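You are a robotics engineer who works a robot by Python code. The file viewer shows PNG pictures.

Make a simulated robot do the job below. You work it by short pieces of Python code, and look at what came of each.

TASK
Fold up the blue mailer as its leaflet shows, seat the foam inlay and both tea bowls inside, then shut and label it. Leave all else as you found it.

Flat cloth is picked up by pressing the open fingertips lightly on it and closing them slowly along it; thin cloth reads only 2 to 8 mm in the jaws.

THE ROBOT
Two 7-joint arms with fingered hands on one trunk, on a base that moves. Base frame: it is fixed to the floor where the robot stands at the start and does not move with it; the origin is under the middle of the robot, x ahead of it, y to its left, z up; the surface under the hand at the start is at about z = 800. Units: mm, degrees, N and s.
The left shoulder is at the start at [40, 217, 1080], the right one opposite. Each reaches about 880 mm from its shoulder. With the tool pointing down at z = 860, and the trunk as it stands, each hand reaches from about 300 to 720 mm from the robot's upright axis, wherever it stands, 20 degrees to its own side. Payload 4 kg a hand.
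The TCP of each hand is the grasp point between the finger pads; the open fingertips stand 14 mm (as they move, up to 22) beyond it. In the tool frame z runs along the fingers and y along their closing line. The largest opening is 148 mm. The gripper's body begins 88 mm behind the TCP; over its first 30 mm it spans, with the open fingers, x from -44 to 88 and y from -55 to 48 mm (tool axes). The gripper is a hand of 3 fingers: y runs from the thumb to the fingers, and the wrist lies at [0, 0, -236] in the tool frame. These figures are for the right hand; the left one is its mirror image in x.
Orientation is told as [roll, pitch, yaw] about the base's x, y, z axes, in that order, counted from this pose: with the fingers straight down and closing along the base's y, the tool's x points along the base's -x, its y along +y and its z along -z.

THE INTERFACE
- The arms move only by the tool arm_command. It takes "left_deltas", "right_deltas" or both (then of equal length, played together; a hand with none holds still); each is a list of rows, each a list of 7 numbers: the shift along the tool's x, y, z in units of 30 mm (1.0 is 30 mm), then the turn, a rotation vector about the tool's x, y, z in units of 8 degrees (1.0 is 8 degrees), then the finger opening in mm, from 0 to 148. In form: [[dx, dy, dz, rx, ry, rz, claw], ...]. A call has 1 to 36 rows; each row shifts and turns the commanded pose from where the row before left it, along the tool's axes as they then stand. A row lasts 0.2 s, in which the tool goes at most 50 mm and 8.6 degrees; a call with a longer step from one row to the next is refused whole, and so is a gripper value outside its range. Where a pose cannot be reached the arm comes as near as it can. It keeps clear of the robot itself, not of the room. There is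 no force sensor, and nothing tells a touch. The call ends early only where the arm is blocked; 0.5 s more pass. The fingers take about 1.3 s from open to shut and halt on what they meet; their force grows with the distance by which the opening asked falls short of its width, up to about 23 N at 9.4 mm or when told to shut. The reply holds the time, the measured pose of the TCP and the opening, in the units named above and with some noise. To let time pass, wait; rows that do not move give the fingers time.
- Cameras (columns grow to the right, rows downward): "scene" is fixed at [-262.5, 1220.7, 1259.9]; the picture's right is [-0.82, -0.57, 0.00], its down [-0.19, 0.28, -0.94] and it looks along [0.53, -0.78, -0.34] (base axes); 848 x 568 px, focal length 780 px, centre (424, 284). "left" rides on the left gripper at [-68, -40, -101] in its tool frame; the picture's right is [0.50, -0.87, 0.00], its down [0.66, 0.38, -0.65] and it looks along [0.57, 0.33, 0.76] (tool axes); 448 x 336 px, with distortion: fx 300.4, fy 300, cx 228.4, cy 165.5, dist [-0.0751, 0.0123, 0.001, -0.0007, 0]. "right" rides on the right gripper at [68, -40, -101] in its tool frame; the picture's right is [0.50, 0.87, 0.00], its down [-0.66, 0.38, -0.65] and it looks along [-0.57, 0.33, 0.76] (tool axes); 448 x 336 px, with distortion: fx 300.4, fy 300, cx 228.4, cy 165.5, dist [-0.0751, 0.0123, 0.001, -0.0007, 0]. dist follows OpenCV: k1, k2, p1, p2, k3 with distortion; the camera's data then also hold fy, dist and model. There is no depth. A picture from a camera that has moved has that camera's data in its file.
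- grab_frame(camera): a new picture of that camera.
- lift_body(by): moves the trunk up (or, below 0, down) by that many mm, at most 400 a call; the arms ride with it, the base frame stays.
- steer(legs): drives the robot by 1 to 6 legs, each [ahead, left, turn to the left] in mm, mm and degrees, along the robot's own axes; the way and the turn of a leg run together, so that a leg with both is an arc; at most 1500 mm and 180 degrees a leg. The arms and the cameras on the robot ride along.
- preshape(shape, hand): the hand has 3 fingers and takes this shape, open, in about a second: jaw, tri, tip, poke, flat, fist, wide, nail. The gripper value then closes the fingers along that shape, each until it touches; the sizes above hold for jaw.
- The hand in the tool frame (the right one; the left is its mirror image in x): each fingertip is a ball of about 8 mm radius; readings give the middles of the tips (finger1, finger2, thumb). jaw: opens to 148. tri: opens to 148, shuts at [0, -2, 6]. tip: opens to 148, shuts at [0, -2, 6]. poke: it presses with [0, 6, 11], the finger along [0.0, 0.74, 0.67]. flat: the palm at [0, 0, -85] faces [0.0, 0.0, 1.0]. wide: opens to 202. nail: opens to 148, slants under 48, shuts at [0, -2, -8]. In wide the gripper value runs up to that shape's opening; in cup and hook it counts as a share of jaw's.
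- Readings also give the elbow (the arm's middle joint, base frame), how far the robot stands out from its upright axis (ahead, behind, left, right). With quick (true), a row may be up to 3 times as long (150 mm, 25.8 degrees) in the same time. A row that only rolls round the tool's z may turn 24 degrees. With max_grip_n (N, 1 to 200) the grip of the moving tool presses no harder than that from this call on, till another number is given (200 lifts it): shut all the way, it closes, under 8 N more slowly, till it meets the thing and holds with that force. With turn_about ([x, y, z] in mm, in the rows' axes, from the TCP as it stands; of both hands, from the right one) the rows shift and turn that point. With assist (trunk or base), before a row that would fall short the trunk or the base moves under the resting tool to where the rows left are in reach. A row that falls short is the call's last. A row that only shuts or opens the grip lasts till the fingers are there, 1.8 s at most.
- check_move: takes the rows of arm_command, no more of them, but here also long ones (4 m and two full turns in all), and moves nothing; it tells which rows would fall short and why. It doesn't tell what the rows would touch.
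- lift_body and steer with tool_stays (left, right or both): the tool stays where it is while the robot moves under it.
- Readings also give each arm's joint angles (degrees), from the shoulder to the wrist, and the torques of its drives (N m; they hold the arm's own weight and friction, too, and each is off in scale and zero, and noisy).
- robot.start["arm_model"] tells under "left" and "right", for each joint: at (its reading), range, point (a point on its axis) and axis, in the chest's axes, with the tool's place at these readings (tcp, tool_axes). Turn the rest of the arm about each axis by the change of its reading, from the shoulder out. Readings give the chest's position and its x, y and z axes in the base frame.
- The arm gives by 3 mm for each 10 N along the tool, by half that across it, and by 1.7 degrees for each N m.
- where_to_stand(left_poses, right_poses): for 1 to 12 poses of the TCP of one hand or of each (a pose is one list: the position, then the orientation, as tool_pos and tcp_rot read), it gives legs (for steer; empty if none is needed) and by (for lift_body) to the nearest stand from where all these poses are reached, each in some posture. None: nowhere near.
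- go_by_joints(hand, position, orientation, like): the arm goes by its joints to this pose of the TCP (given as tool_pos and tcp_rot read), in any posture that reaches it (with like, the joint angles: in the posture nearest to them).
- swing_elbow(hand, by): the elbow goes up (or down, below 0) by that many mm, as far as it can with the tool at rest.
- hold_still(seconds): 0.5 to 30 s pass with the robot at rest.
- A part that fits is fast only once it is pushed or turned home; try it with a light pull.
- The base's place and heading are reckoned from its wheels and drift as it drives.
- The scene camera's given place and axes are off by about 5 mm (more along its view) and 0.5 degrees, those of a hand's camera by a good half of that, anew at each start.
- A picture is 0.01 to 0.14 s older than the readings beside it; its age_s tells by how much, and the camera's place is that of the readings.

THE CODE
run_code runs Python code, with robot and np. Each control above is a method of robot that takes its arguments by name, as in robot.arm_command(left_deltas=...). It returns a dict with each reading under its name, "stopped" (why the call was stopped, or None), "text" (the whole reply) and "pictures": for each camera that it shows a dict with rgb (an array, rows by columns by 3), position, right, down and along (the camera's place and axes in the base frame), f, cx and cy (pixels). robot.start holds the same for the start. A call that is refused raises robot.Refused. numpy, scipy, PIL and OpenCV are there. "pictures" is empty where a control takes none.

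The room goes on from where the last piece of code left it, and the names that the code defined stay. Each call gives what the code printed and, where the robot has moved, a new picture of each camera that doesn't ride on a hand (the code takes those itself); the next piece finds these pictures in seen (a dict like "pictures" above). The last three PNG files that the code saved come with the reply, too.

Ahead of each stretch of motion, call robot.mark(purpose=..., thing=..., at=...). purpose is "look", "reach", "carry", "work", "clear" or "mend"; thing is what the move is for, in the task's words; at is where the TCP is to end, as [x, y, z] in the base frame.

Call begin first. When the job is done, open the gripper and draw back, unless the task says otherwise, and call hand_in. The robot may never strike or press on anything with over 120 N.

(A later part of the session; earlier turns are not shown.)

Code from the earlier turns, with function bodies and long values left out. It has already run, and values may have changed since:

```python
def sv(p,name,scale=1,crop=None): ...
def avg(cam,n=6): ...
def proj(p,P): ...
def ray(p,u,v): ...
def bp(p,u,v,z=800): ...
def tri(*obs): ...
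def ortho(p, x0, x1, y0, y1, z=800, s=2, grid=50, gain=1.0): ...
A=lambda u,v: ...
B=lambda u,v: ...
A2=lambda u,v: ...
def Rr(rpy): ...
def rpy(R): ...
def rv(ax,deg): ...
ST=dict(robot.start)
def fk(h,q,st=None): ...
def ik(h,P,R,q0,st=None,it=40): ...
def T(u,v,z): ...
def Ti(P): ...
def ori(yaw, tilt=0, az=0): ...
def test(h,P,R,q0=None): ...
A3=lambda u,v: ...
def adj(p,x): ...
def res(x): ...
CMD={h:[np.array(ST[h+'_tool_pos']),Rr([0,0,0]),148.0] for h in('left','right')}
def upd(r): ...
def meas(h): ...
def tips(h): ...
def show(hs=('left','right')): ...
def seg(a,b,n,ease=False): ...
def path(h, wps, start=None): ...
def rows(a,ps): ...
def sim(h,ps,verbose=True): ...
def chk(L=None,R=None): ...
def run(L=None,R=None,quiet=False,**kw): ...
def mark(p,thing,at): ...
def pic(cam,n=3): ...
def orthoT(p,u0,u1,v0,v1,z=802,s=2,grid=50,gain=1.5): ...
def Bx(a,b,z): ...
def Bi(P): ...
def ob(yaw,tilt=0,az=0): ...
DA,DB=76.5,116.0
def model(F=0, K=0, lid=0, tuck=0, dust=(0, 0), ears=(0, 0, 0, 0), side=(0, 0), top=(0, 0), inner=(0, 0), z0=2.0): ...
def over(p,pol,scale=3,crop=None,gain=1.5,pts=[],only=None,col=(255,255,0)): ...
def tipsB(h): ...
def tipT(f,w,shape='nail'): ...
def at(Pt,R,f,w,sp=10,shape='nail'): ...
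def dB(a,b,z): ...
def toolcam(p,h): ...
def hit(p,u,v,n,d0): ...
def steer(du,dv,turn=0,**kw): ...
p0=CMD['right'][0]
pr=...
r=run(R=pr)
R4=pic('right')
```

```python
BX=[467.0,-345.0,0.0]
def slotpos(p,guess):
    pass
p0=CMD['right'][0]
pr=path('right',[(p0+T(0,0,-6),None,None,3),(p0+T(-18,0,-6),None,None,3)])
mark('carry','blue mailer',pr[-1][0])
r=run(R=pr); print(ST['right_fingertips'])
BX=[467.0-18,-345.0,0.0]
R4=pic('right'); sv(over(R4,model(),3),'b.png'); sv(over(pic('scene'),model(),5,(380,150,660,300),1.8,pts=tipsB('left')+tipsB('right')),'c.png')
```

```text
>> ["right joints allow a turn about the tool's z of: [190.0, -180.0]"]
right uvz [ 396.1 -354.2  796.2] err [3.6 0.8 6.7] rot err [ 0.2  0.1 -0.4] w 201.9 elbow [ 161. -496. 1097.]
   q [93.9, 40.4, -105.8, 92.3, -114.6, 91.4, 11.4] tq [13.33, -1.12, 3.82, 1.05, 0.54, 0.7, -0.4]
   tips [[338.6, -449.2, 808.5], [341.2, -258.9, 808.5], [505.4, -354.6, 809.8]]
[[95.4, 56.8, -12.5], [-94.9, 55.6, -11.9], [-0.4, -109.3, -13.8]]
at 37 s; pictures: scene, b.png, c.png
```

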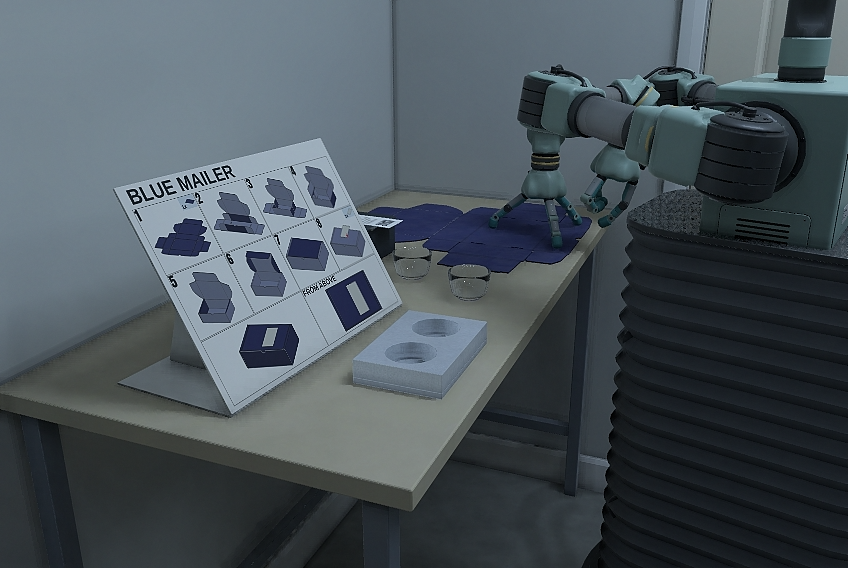

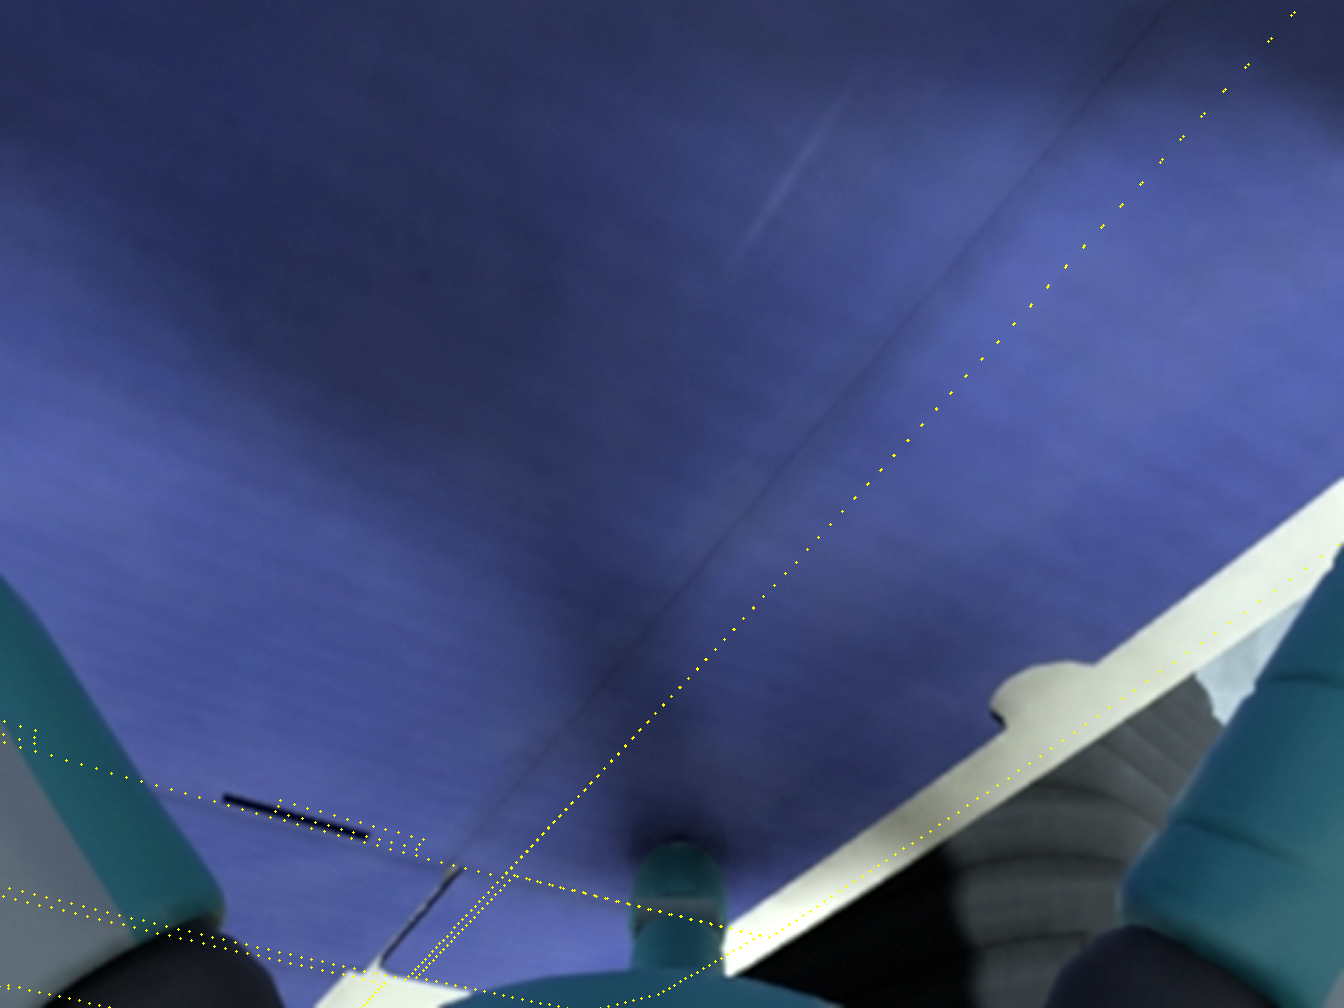

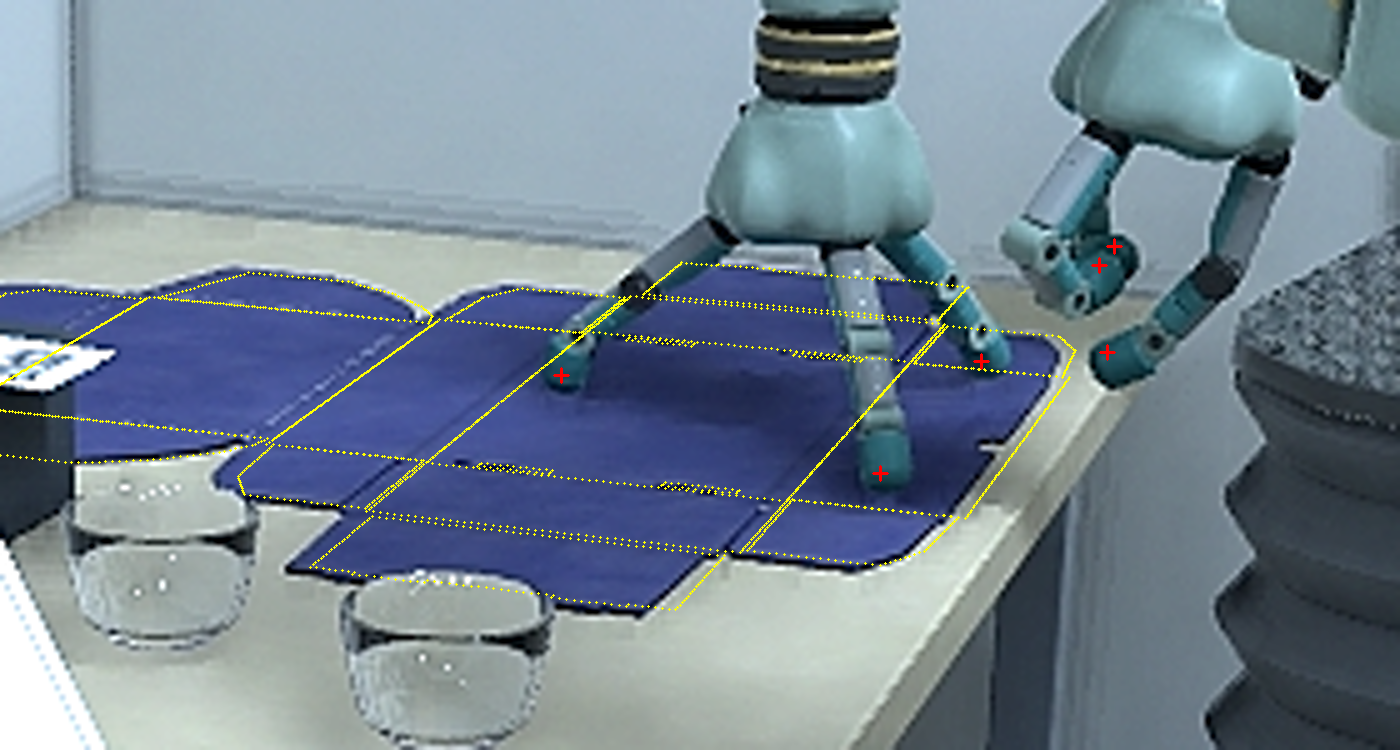

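```python
BX=[457.0,-345.0,0.0]
p0=CMD['right'][0]
pr=path('right',[(np.r_[p0[:2]+T(6,0,0)[:2],808],None,None,10),(Bx(34,-15,8),None,None,25),(Bx(40,-15,-3),None,None,7),(Bx(40,-15,-10.5),None,None,4),(Bx(-32,-15,-10.5),None,None,3.2)])
chk(R=pr)
mark('carry','blue mailer',pr[-1][0])
r=run(R=pr); print(ST['right_fingertips'])
BX=[457.0-50,-345.0,0.0]
R4=pic('right'); sv(over(R4,model(),3),'b.png'); sv(over(pic('scene'),model(),5,(380,150,660,300),1.8,pts=tipsB('left')+tipsB('right')),'c.png')
sv(over(pic('left'),model(),3),'a.png')
```

```text
right 33 rows; ik err 0.1 elbow v -496.0 -418.0 z 1081.0 end [ 181. -479. 1090.] q [  92.   36. -106.   82. -113.   91.    6.]
   every row is in reach
>> ["right joints allow a turn about the tool's z of: [190.0, -180.0]"]
right uvz [ 428.2 -359.2  795.1] err [3.2 0.8 5.6] rot err [-0.1  0.3 -0.1] w 201.3 elbow [ 180. -478. 1096.]
   q [93.5, 36.1, -106.0, 82.5, -112.7, 91.8, 5.4] tq [12.99, -2.05, 3.38, 1.35, 0.69, 0.78, -0.26]
   tips [[374.2, -454.7, 806.4], [373.3, -263.0, 806.9], [537.5, -359.0, 808.3]]
[[95.6, 53.9, -10.9], [-96.1, 55.1, -11.7], [-0.4, -109.3, -13.8]]
at 44 s; pictures: scene, b.png, c.png, a.png
```

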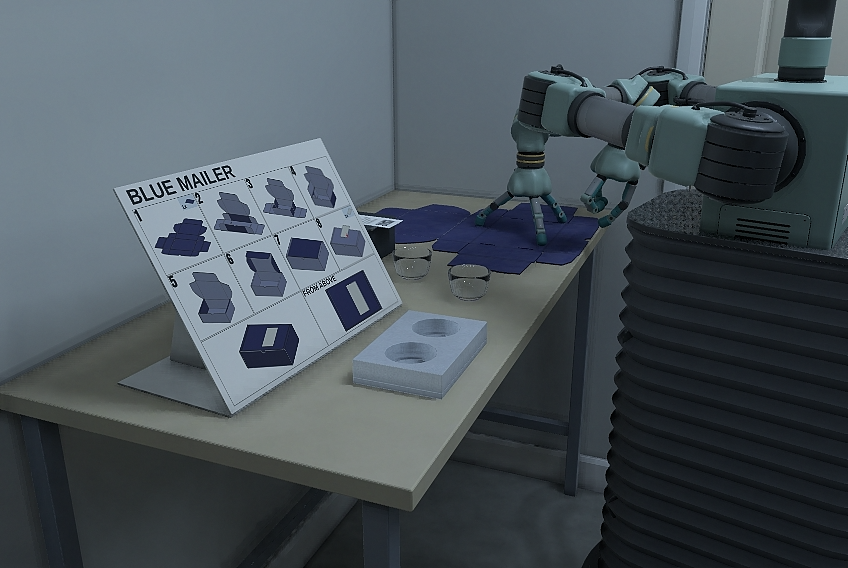

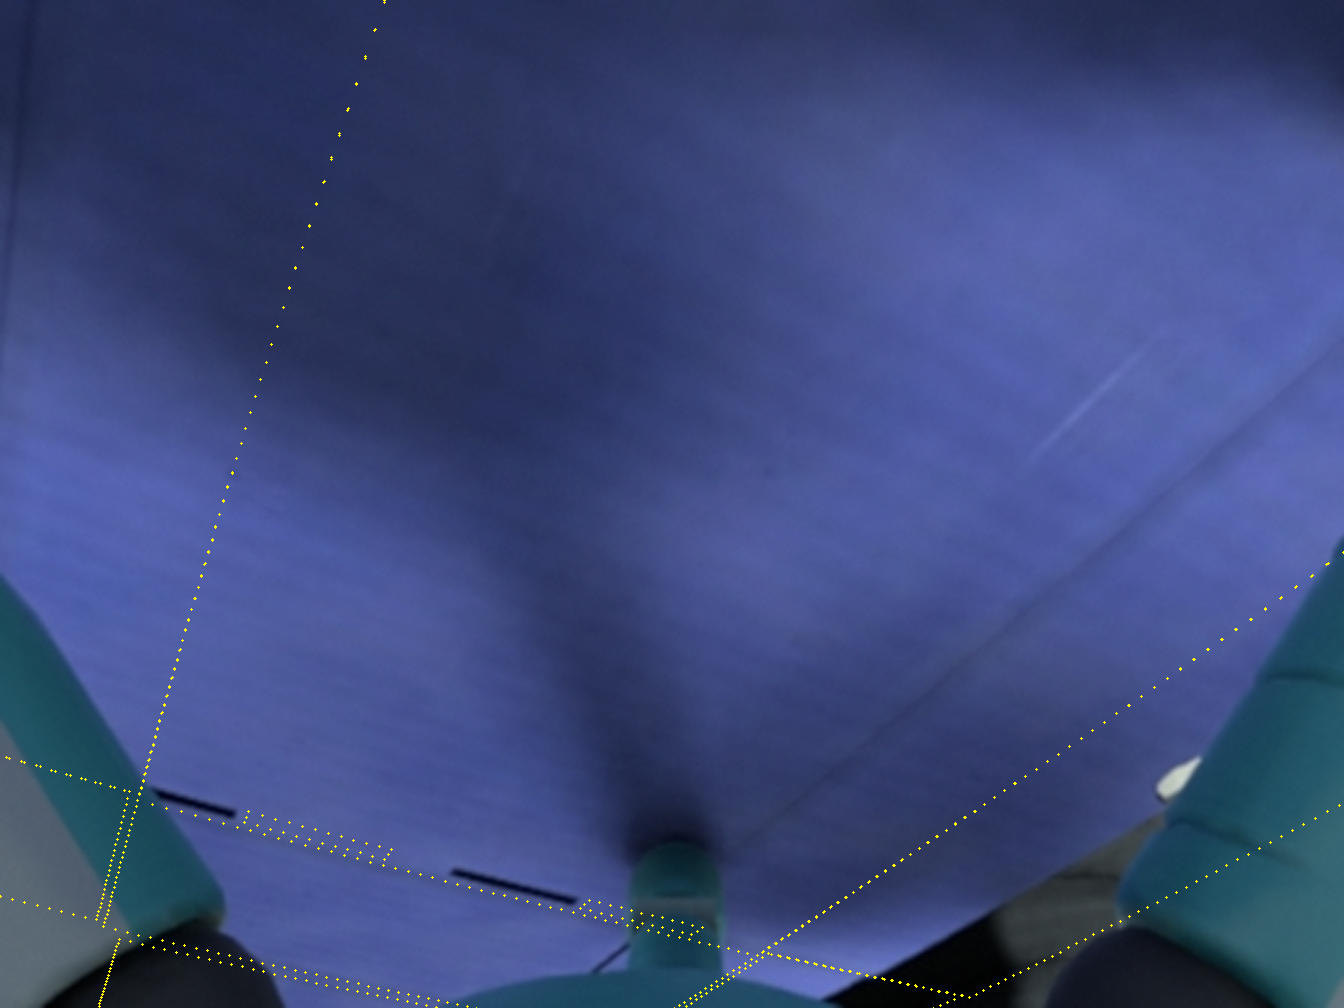

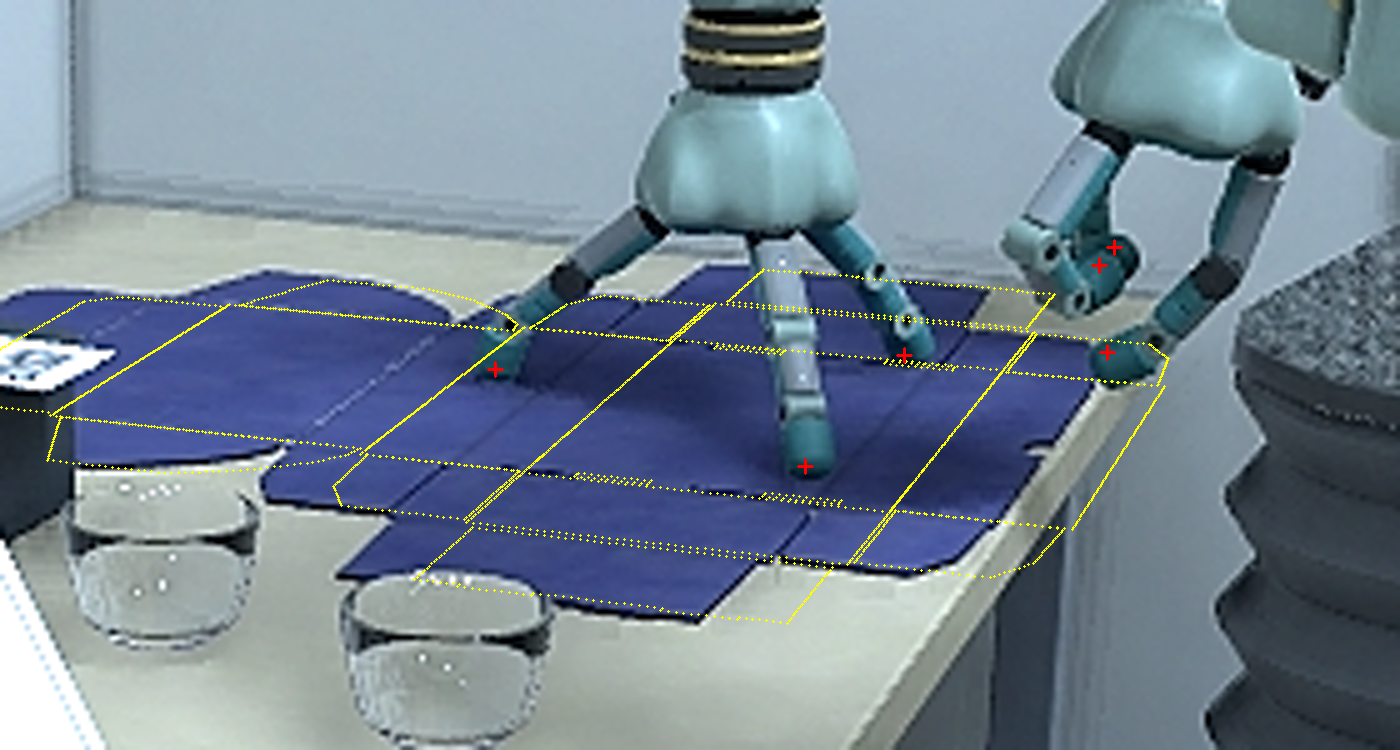

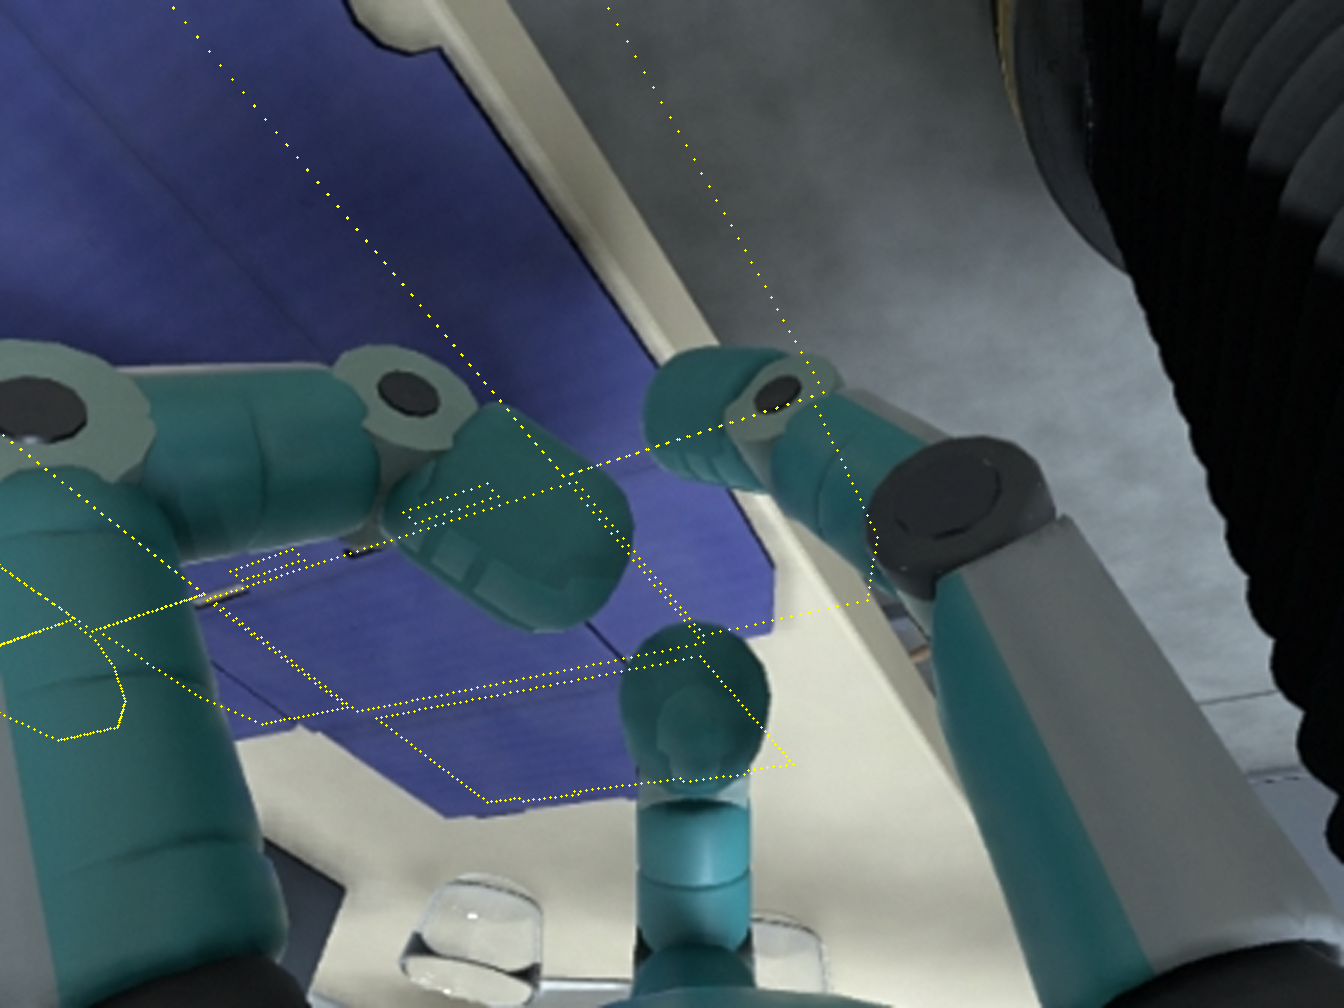

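```python
p0=CMD['right'][0]
pr=path('right',[(p0+T(-28,0,0),None,None,3)])
mark('carry','blue mailer',pr[-1][0])
r=run(R=pr); print(ST['right_fingertips'])
BX=[427.0,-345.0,0.0]
R4=pic('right'); sv(over(R4,model(),3),'b.png'); sv(over(pic('scene'),model(),5,(380,150,660,300),1.8,pts=tipsB('left')+tipsB('right')),'c.png')
L4=pic('left');sv(orthoT(L4,220,520,-420,-60,s=3,grid=20),'a.png')
```

```text
>> ["right joints allow a turn about the tool's z of: [190.0, -180.0]"]
right uvz [ 400.4 -359.7  796.7] err [3.4 0.3 7.2] rot err [-0.1  0.3 -0.1] w 201.5 elbow [ 158. -497. 1099.]
   q [94.0, 40.0, -106.0, 90.5, -114.3, 91.5, 9.8] tq [12.94, -1.54, 3.81, 0.95, 0.35, 0.7, -0.27]
   tips [[345.4, -454.8, 808.6], [345.6, -263.5, 808.5], [509.8, -359.5, 809.9]]
[[95.2, 54.9, -11.4], [-96.1, 55.1, -11.7], [-0.4, -109.3, -13.8]]
at 47 s; pictures: scene, b.png, c.png, a.png
```

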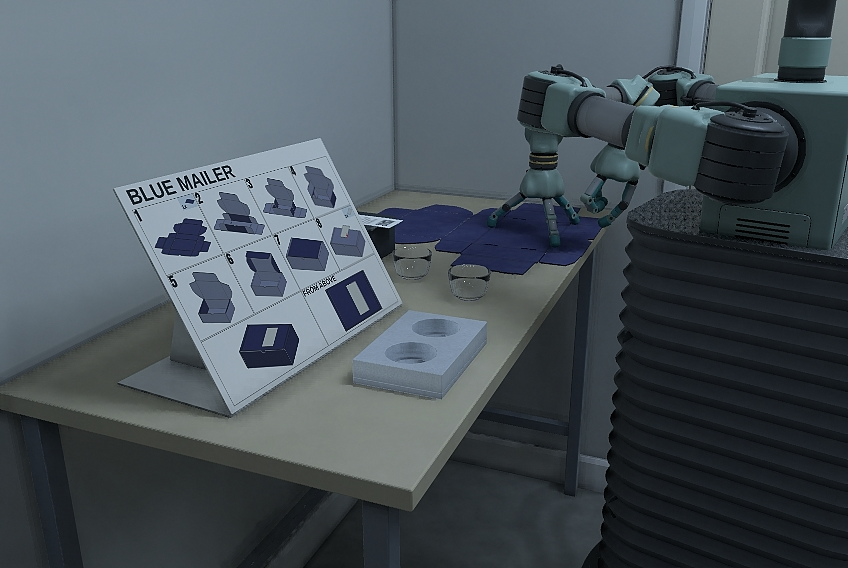

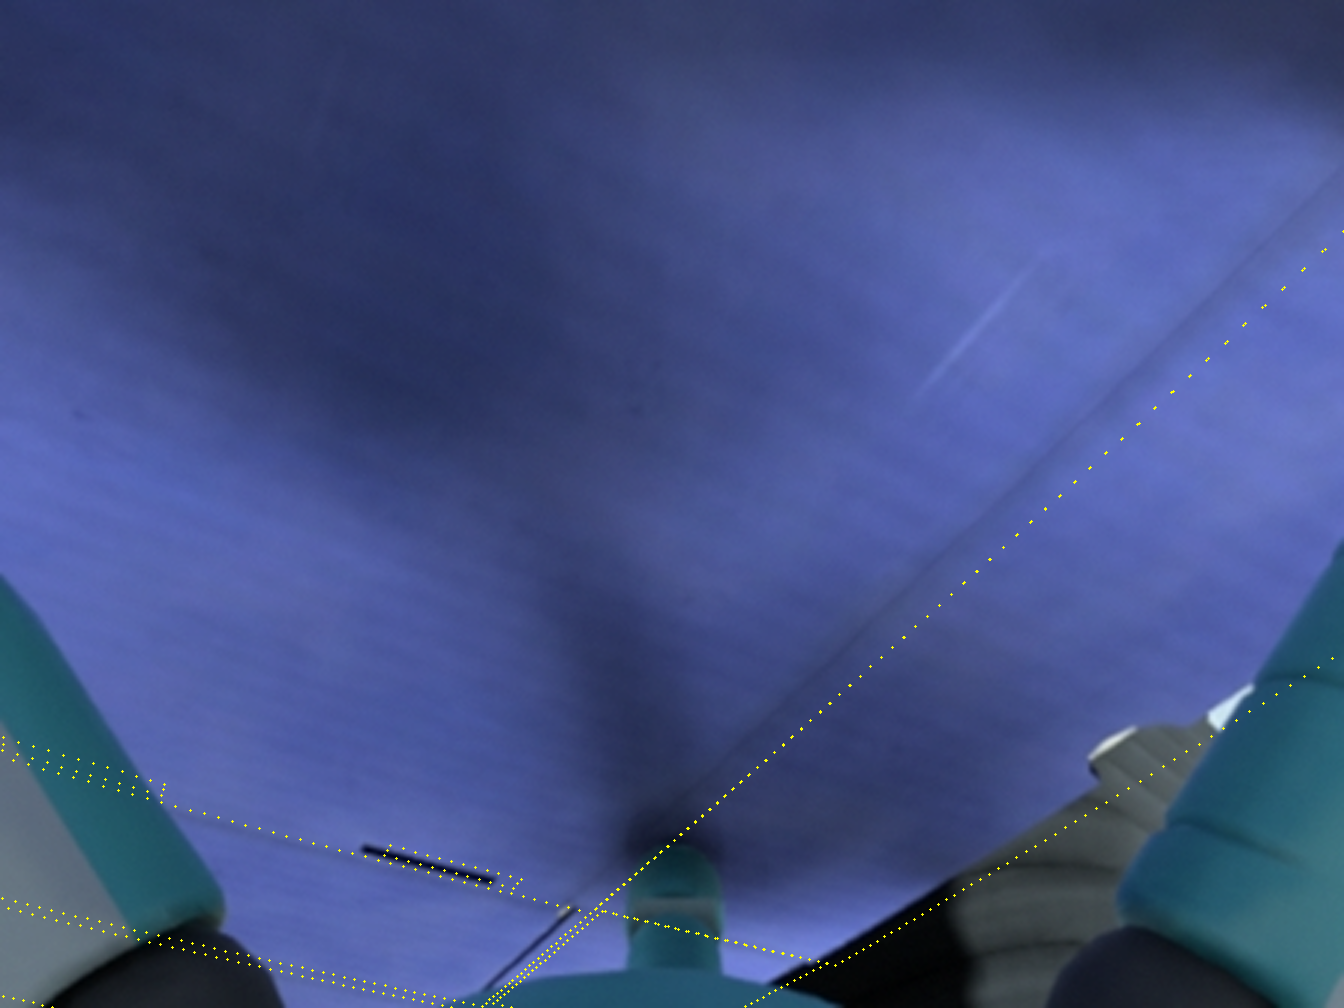

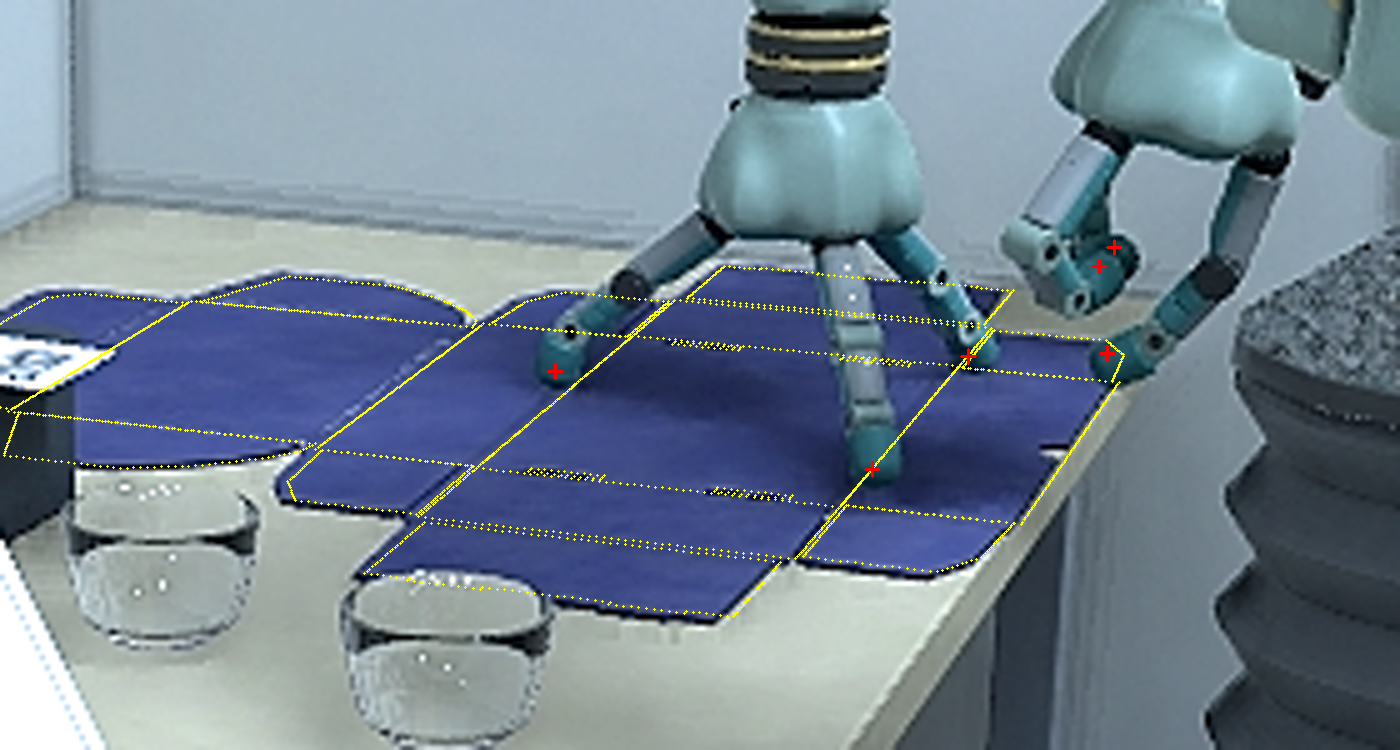

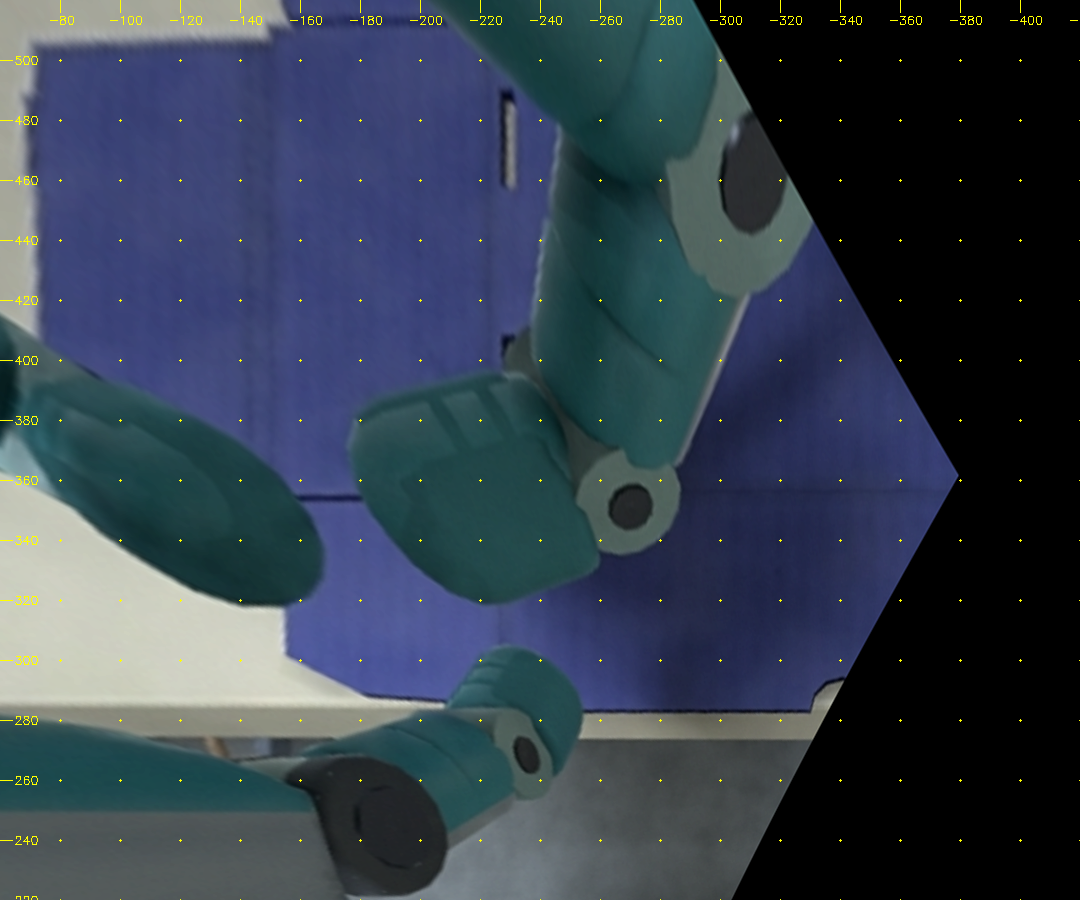

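```python
BX=[432.5,-342.0,0.0]
PK=np.array([0,2.0,5.0])   # poke tip centre in the tool frame
def pk(Pt,R,sp=10): return (Pt-R@PK,R,0.0,sp)
p0=CMD['right'][0]
pr=path('right',[(np.r_[p0[:2]+T(5,0,0)[:2],815],None,None,13),(Bx(15,-40,42),None,148,18),(Bx(35,-65,32),None,90,12),(Bx(35,-65,32),None,90),(Bx(35,-65,21),None,None,6),(Bx(35,-65,12.5),None,None,3)])
Rl=ob(-90,8,0)
pl=path('left',[pk(Bx(-172,88,20),Rl,9),pk(Bx(-164,88,-8),Rl,6),pk(Bx(-157,88,-9),Rl,3)])
chk(pl,pr)
mark('reach','blue mailer front wall',pl[-1][0])
r=run(pl,pr); print(ST['right_fingertips'],ST['left_fingertips'],Bi(np.array(tipsB('left'))).round(1))
sv(over(pic('scene'),model(),7,(460,150,640,300),1.8,pts=tipsB('left')+tipsB('right')),'c.png')
sv(over(pic('left'),model(),3,pts=tipsB('left')),'a.png')
```

```text
left 14 rows; ik err 0.2 elbow v -13.0 8.0 z 1069.0 end [ 328.    8. 1069.] q [  88.  -14.  -98.   88. -131.  103.  -97.]
   every row is in reach
right 15 rows; ik err 0.3 elbow v -496.0 -460.0 z 1099.0 end [ 198. -460. 1099.] q [  94.   32. -107.   64. -109.   94.  -11.]
   every row is in reach
>> ["left joints allow a turn about the tool's z of: [80.0, -290.0]", "right joints allow a turn about the tool's z of: [190.0, -160.0]"]
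left uvz [ 273.5 -253.2  796.4] err [0.7 0.8 0.7] rot err [-0.1 -0.1 -0.1] w 0.0 elbow [ 330.    8. 1074.]
   q [88.7, -14.1, -99.0, 88.6, -130.5, 102.2, -95.1] tq [16.19, 0.1, 7.53, 0.83, 0.12, -0.06, -0.09]
   tips [[278.2, -270.7, 829.7], [278.8, -237.3, 829.5], [274.2, -253.5, 790.8]]
right uvz [ 468.1 -405.7  818.2] err [0.6 1.3 5.7] rot err [ 0.   0.2 -0.1] w 88.8 elbow [ 195. -461. 1104.]
   q [94.8, 32.6, -106.7, 65.3, -108.8, 94.5, -10.0] tq [16.88, -1.08, 5.11, 0.06, -0.02, 0.15, -0.39]
   tips [[441.6, -450.9, 812.2], [441.1, -360.8, 812.3], [521.1, -405.7, 812.4]]
[[45.2, 26.4, 6.1], [-44.9, 27.1, 6.0], [-0.1, -53.0, 5.6]] [[-17.5, 9.3, -32.3], [15.9, 9.8, -32.1], [-0.3, -0.1, 5.6]] [[-154.3   71.3   29.7]
 [-153.7  104.7   29.5]
 [-158.3   88.5   -9.2]]
at 50 s; pictures: scene, c.png, a.png
```

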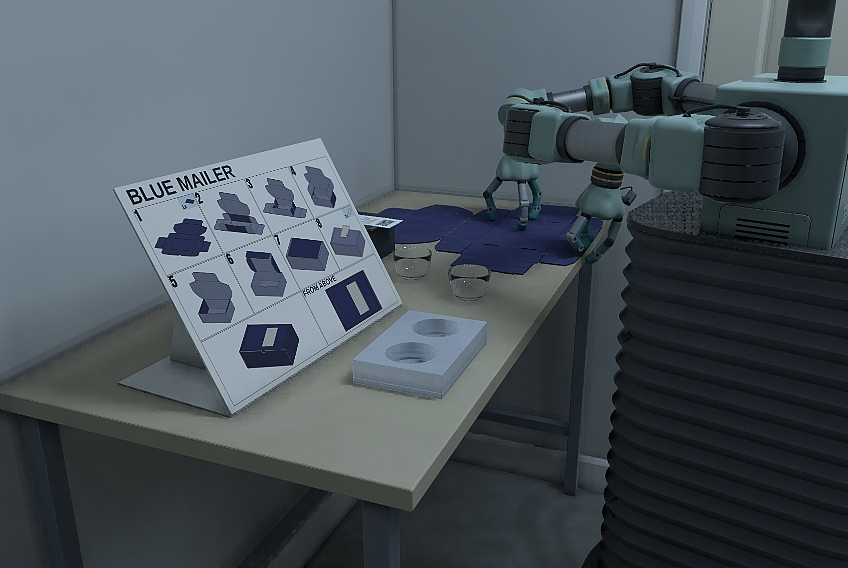

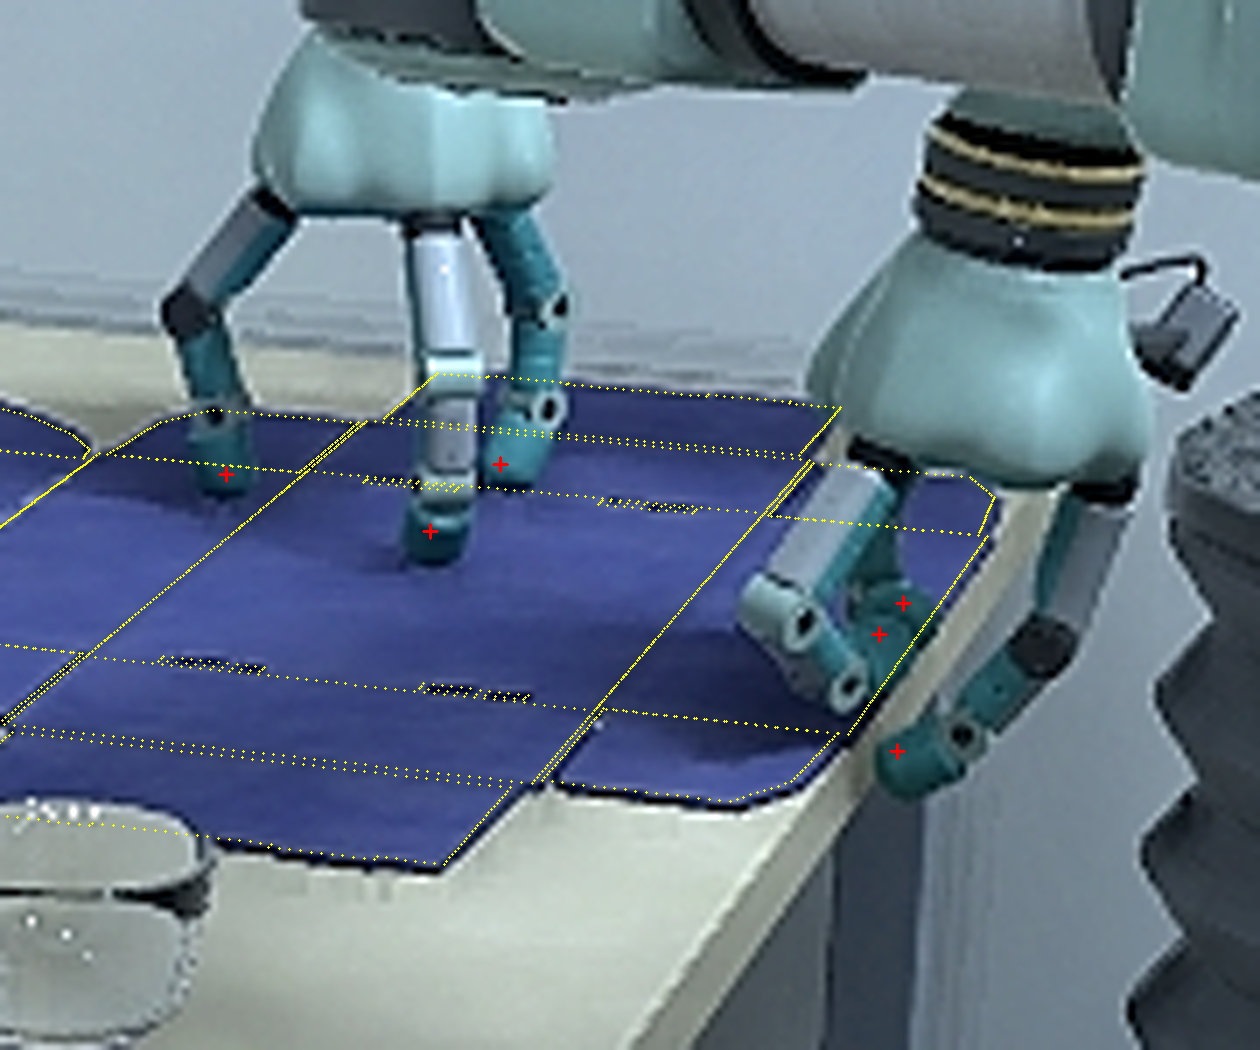

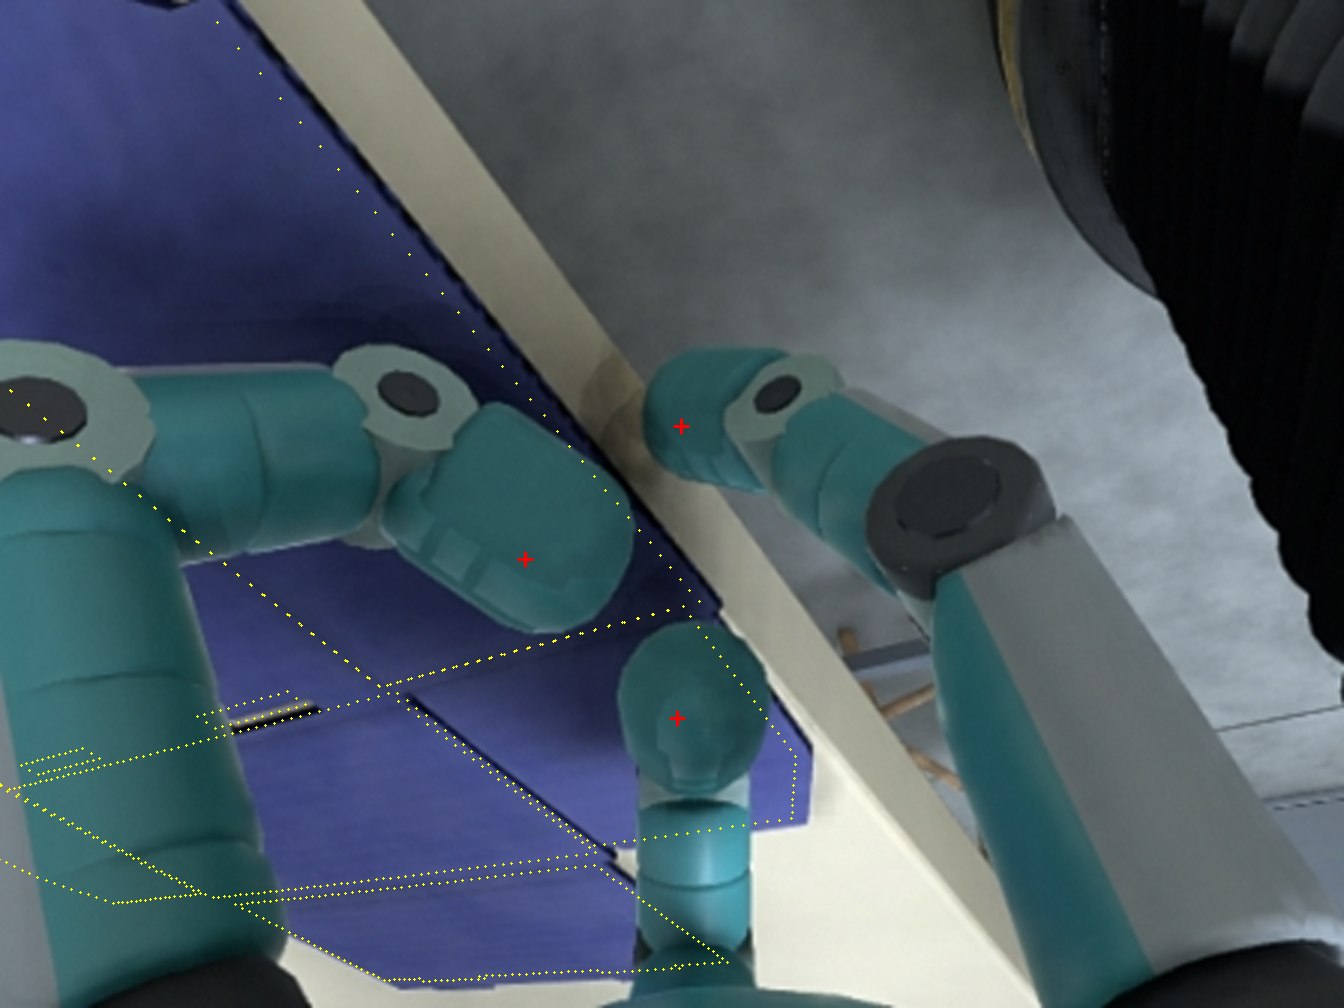

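```python
PK=np.array([0,0.0,5.6])
def arcF(th,rho,b,off=9.2):
    t=np.radians(th); return Bx(-DA-rho*np.cos(t)-off*np.sin(t),b,1.2+rho*np.sin(t)-off*np.cos(t))
pl=path('left',[pk(Bx(-155,88,-8),Rl,3),pk(Bx(-155,88,2),Rl,4),pk(Bx(-152,88,8),Rl,4),pk(arcF(19,68,88),Rl,5),pk(arcF(28,63,88),Rl,6),pk(arcF(40,61,88),Rl,7)])
mark('work','blue mailer front wall',pl[-1][0])
r=run(pl); print(ST['left_fingertips'],Bi(np.array(tipsB('left'))).round(1))
sv(over(pic('scene'),model(F=40),7,(460,150,640,300),1.8,pts=tipsB('left')+tipsB('right')),'c.png')
sv(over(pic('left'),model(F=40),2,pts=tipsB('left')),'a.png')
```

```text
>> ["left joints allow a turn about the tool's z of: [70.0, -290.0]"]
left uvz [ 301.2 -253.6  837.1] err [-1.4  0.4 -1.8] rot err [-0.1 -0.1 -0.1] w 0.0 elbow [ 337.   20. 1102.]
   q [92.7, -12.4, -95.9, 85.7, -127.7, 104.7, -101.6] tq [17.97, 1.46, 8.17, 0.0, 0.15, -0.08, -0.13]
   tips [[305.8, -271.1, 870.4], [306.4, -237.7, 870.2], [301.8, -254.0, 831.5]]
[[-17.5, 9.3, -32.3], [15.9, 9.8, -32.1], [-0.3, -0.1, 5.6]] [[-126.7   70.9   70.4]
 [-126.1  104.3   70.2]
 [-130.7   88.    31.5]]
at 53 s; pictures: scene, c.png, a.png
```

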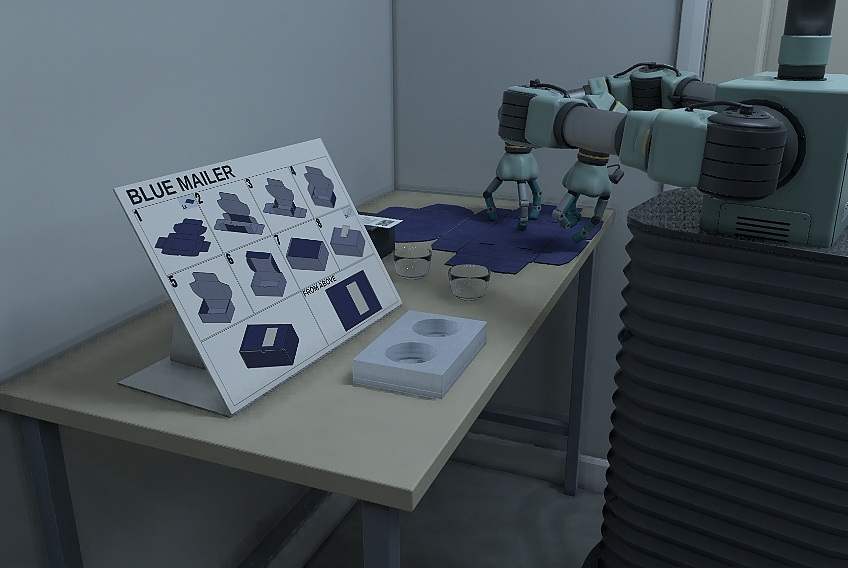

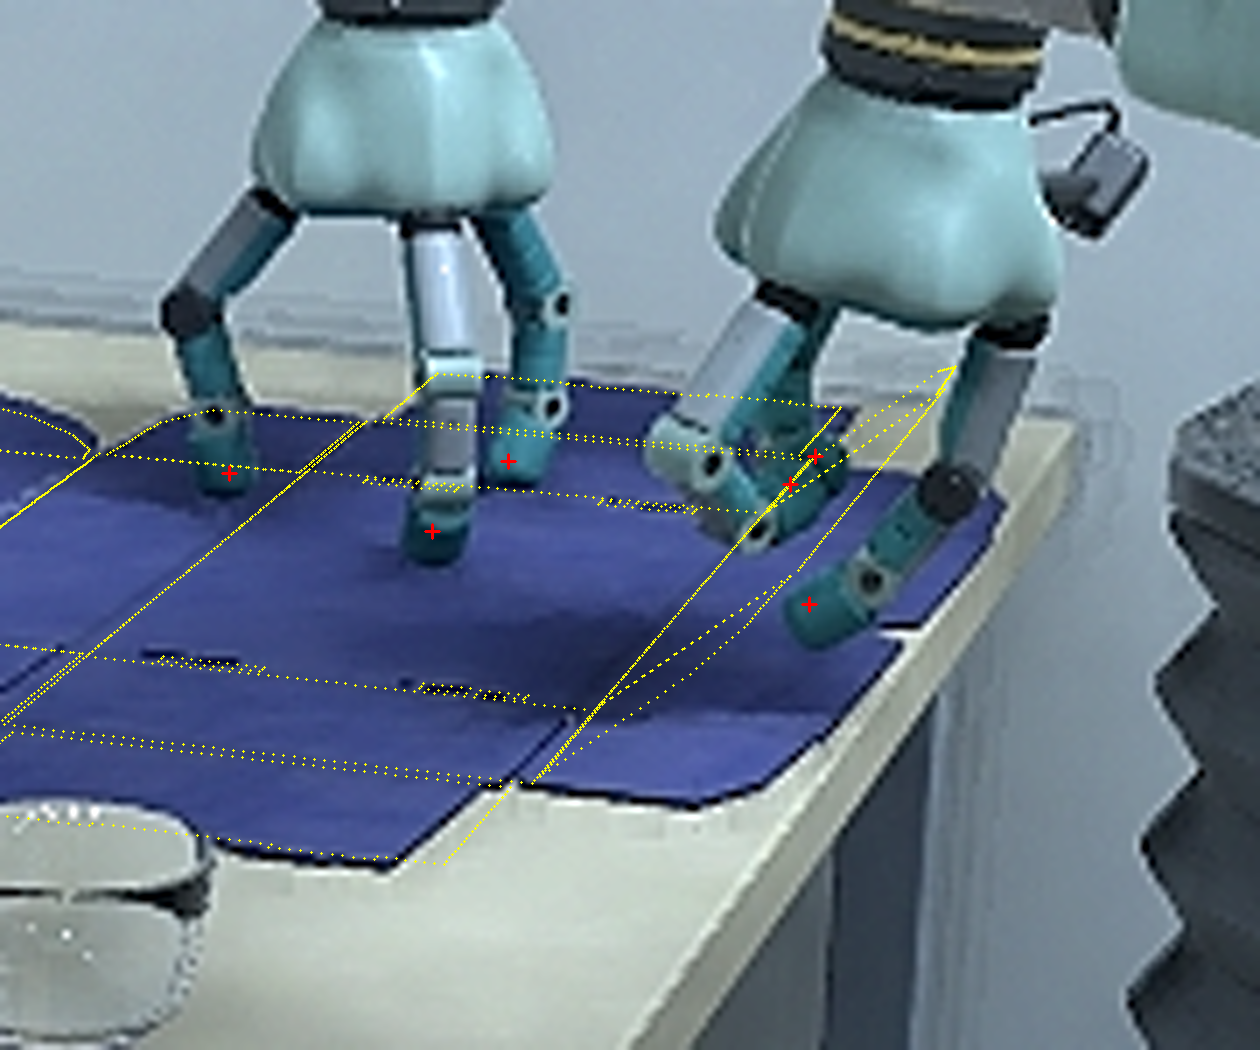

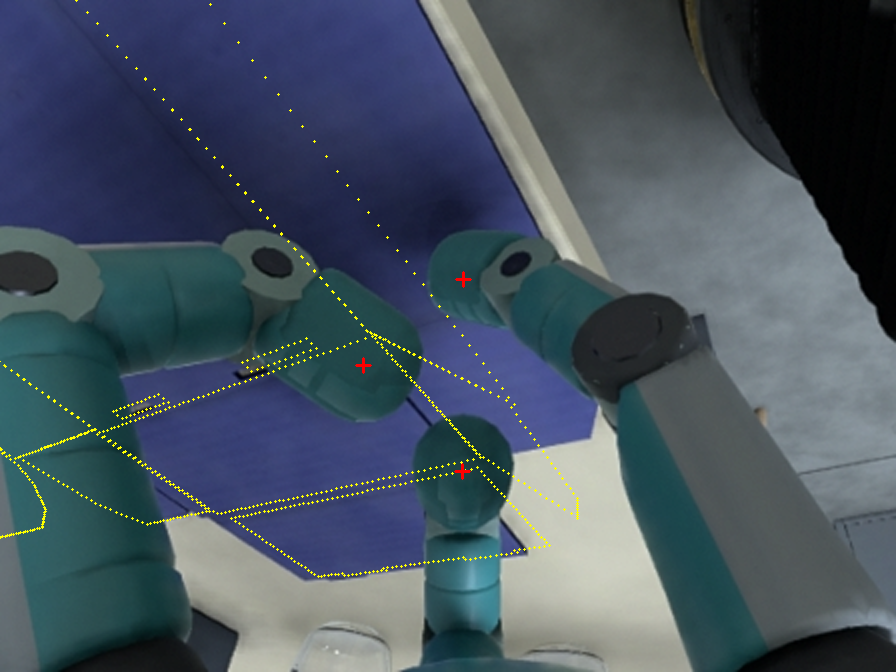

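```python
BX=[436.0,-341.0,-2.3]
w=60; r_=8+w/2
pr=path('right',[(CMD['right'][0]+[0,0,14],None,None,8),(Bx(2,-110.5+r_/2,27),ob(60),w,10)])
pl=path('left',[pk(Bx(-185,88,45),Rl,14)])
mark('mend','blue mailer',pr[-1][0])
r=run(pl,pr); print(Bi(np.array(tipsB('right'))).round(1))
R5=pic('right'); sv(over(R5,model(),3,pts=tipsB('right')),'a.png'); sv(orthoT(R5,330,550,-520,-330,s=5,grid=20),'b.png')
```

```text
>> ["left joints allow a turn about the tool's z of: [80.0, -290.0]", "right joints allow a turn about the tool's z of: [170.0, -190.0]"]
left uvz [ 254.3 -246.3  849.6] err [ 0.4 -0.7 -0.9] rot err [-0.1 -0.1 -0.1] w 0.0 elbow [ 330.    9. 1113.]
   q [94.2, -13.5, -94.5, 94.3, -127.7, 107.1, -93.3] tq [16.34, 1.52, 8.36, 0.14, 0.1, -0.11, -0.09]
   tips [[258.9, -263.8, 882.9], [259.5, -230.4, 882.7], [255.0, -246.6, 844.0]]
right uvz [ 434.3 -432.2  828. ] err [-0.   0.3  1. ] rot err [ 0.3 -0.2  0.1] w 60.1 elbow [ 157. -497. 1110.]
   q [95.4, 40.3, -104.5, 74.2, -112.0, 96.1, 22.8] tq [19.21, -1.48, 6.92, -0.04, 0.01, 0.2, -0.24]
   tips [[401.0, -449.2, 823.5], [436.2, -395.8, 822.5], [467.1, -452.0, 821.2]]
[[ -30.6 -109.5   23.5]
 [   2.4  -54.8   22.5]
 [  35.5 -109.7   21.2]]
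at 56 s; pictures: scene, a.png, b.png
```

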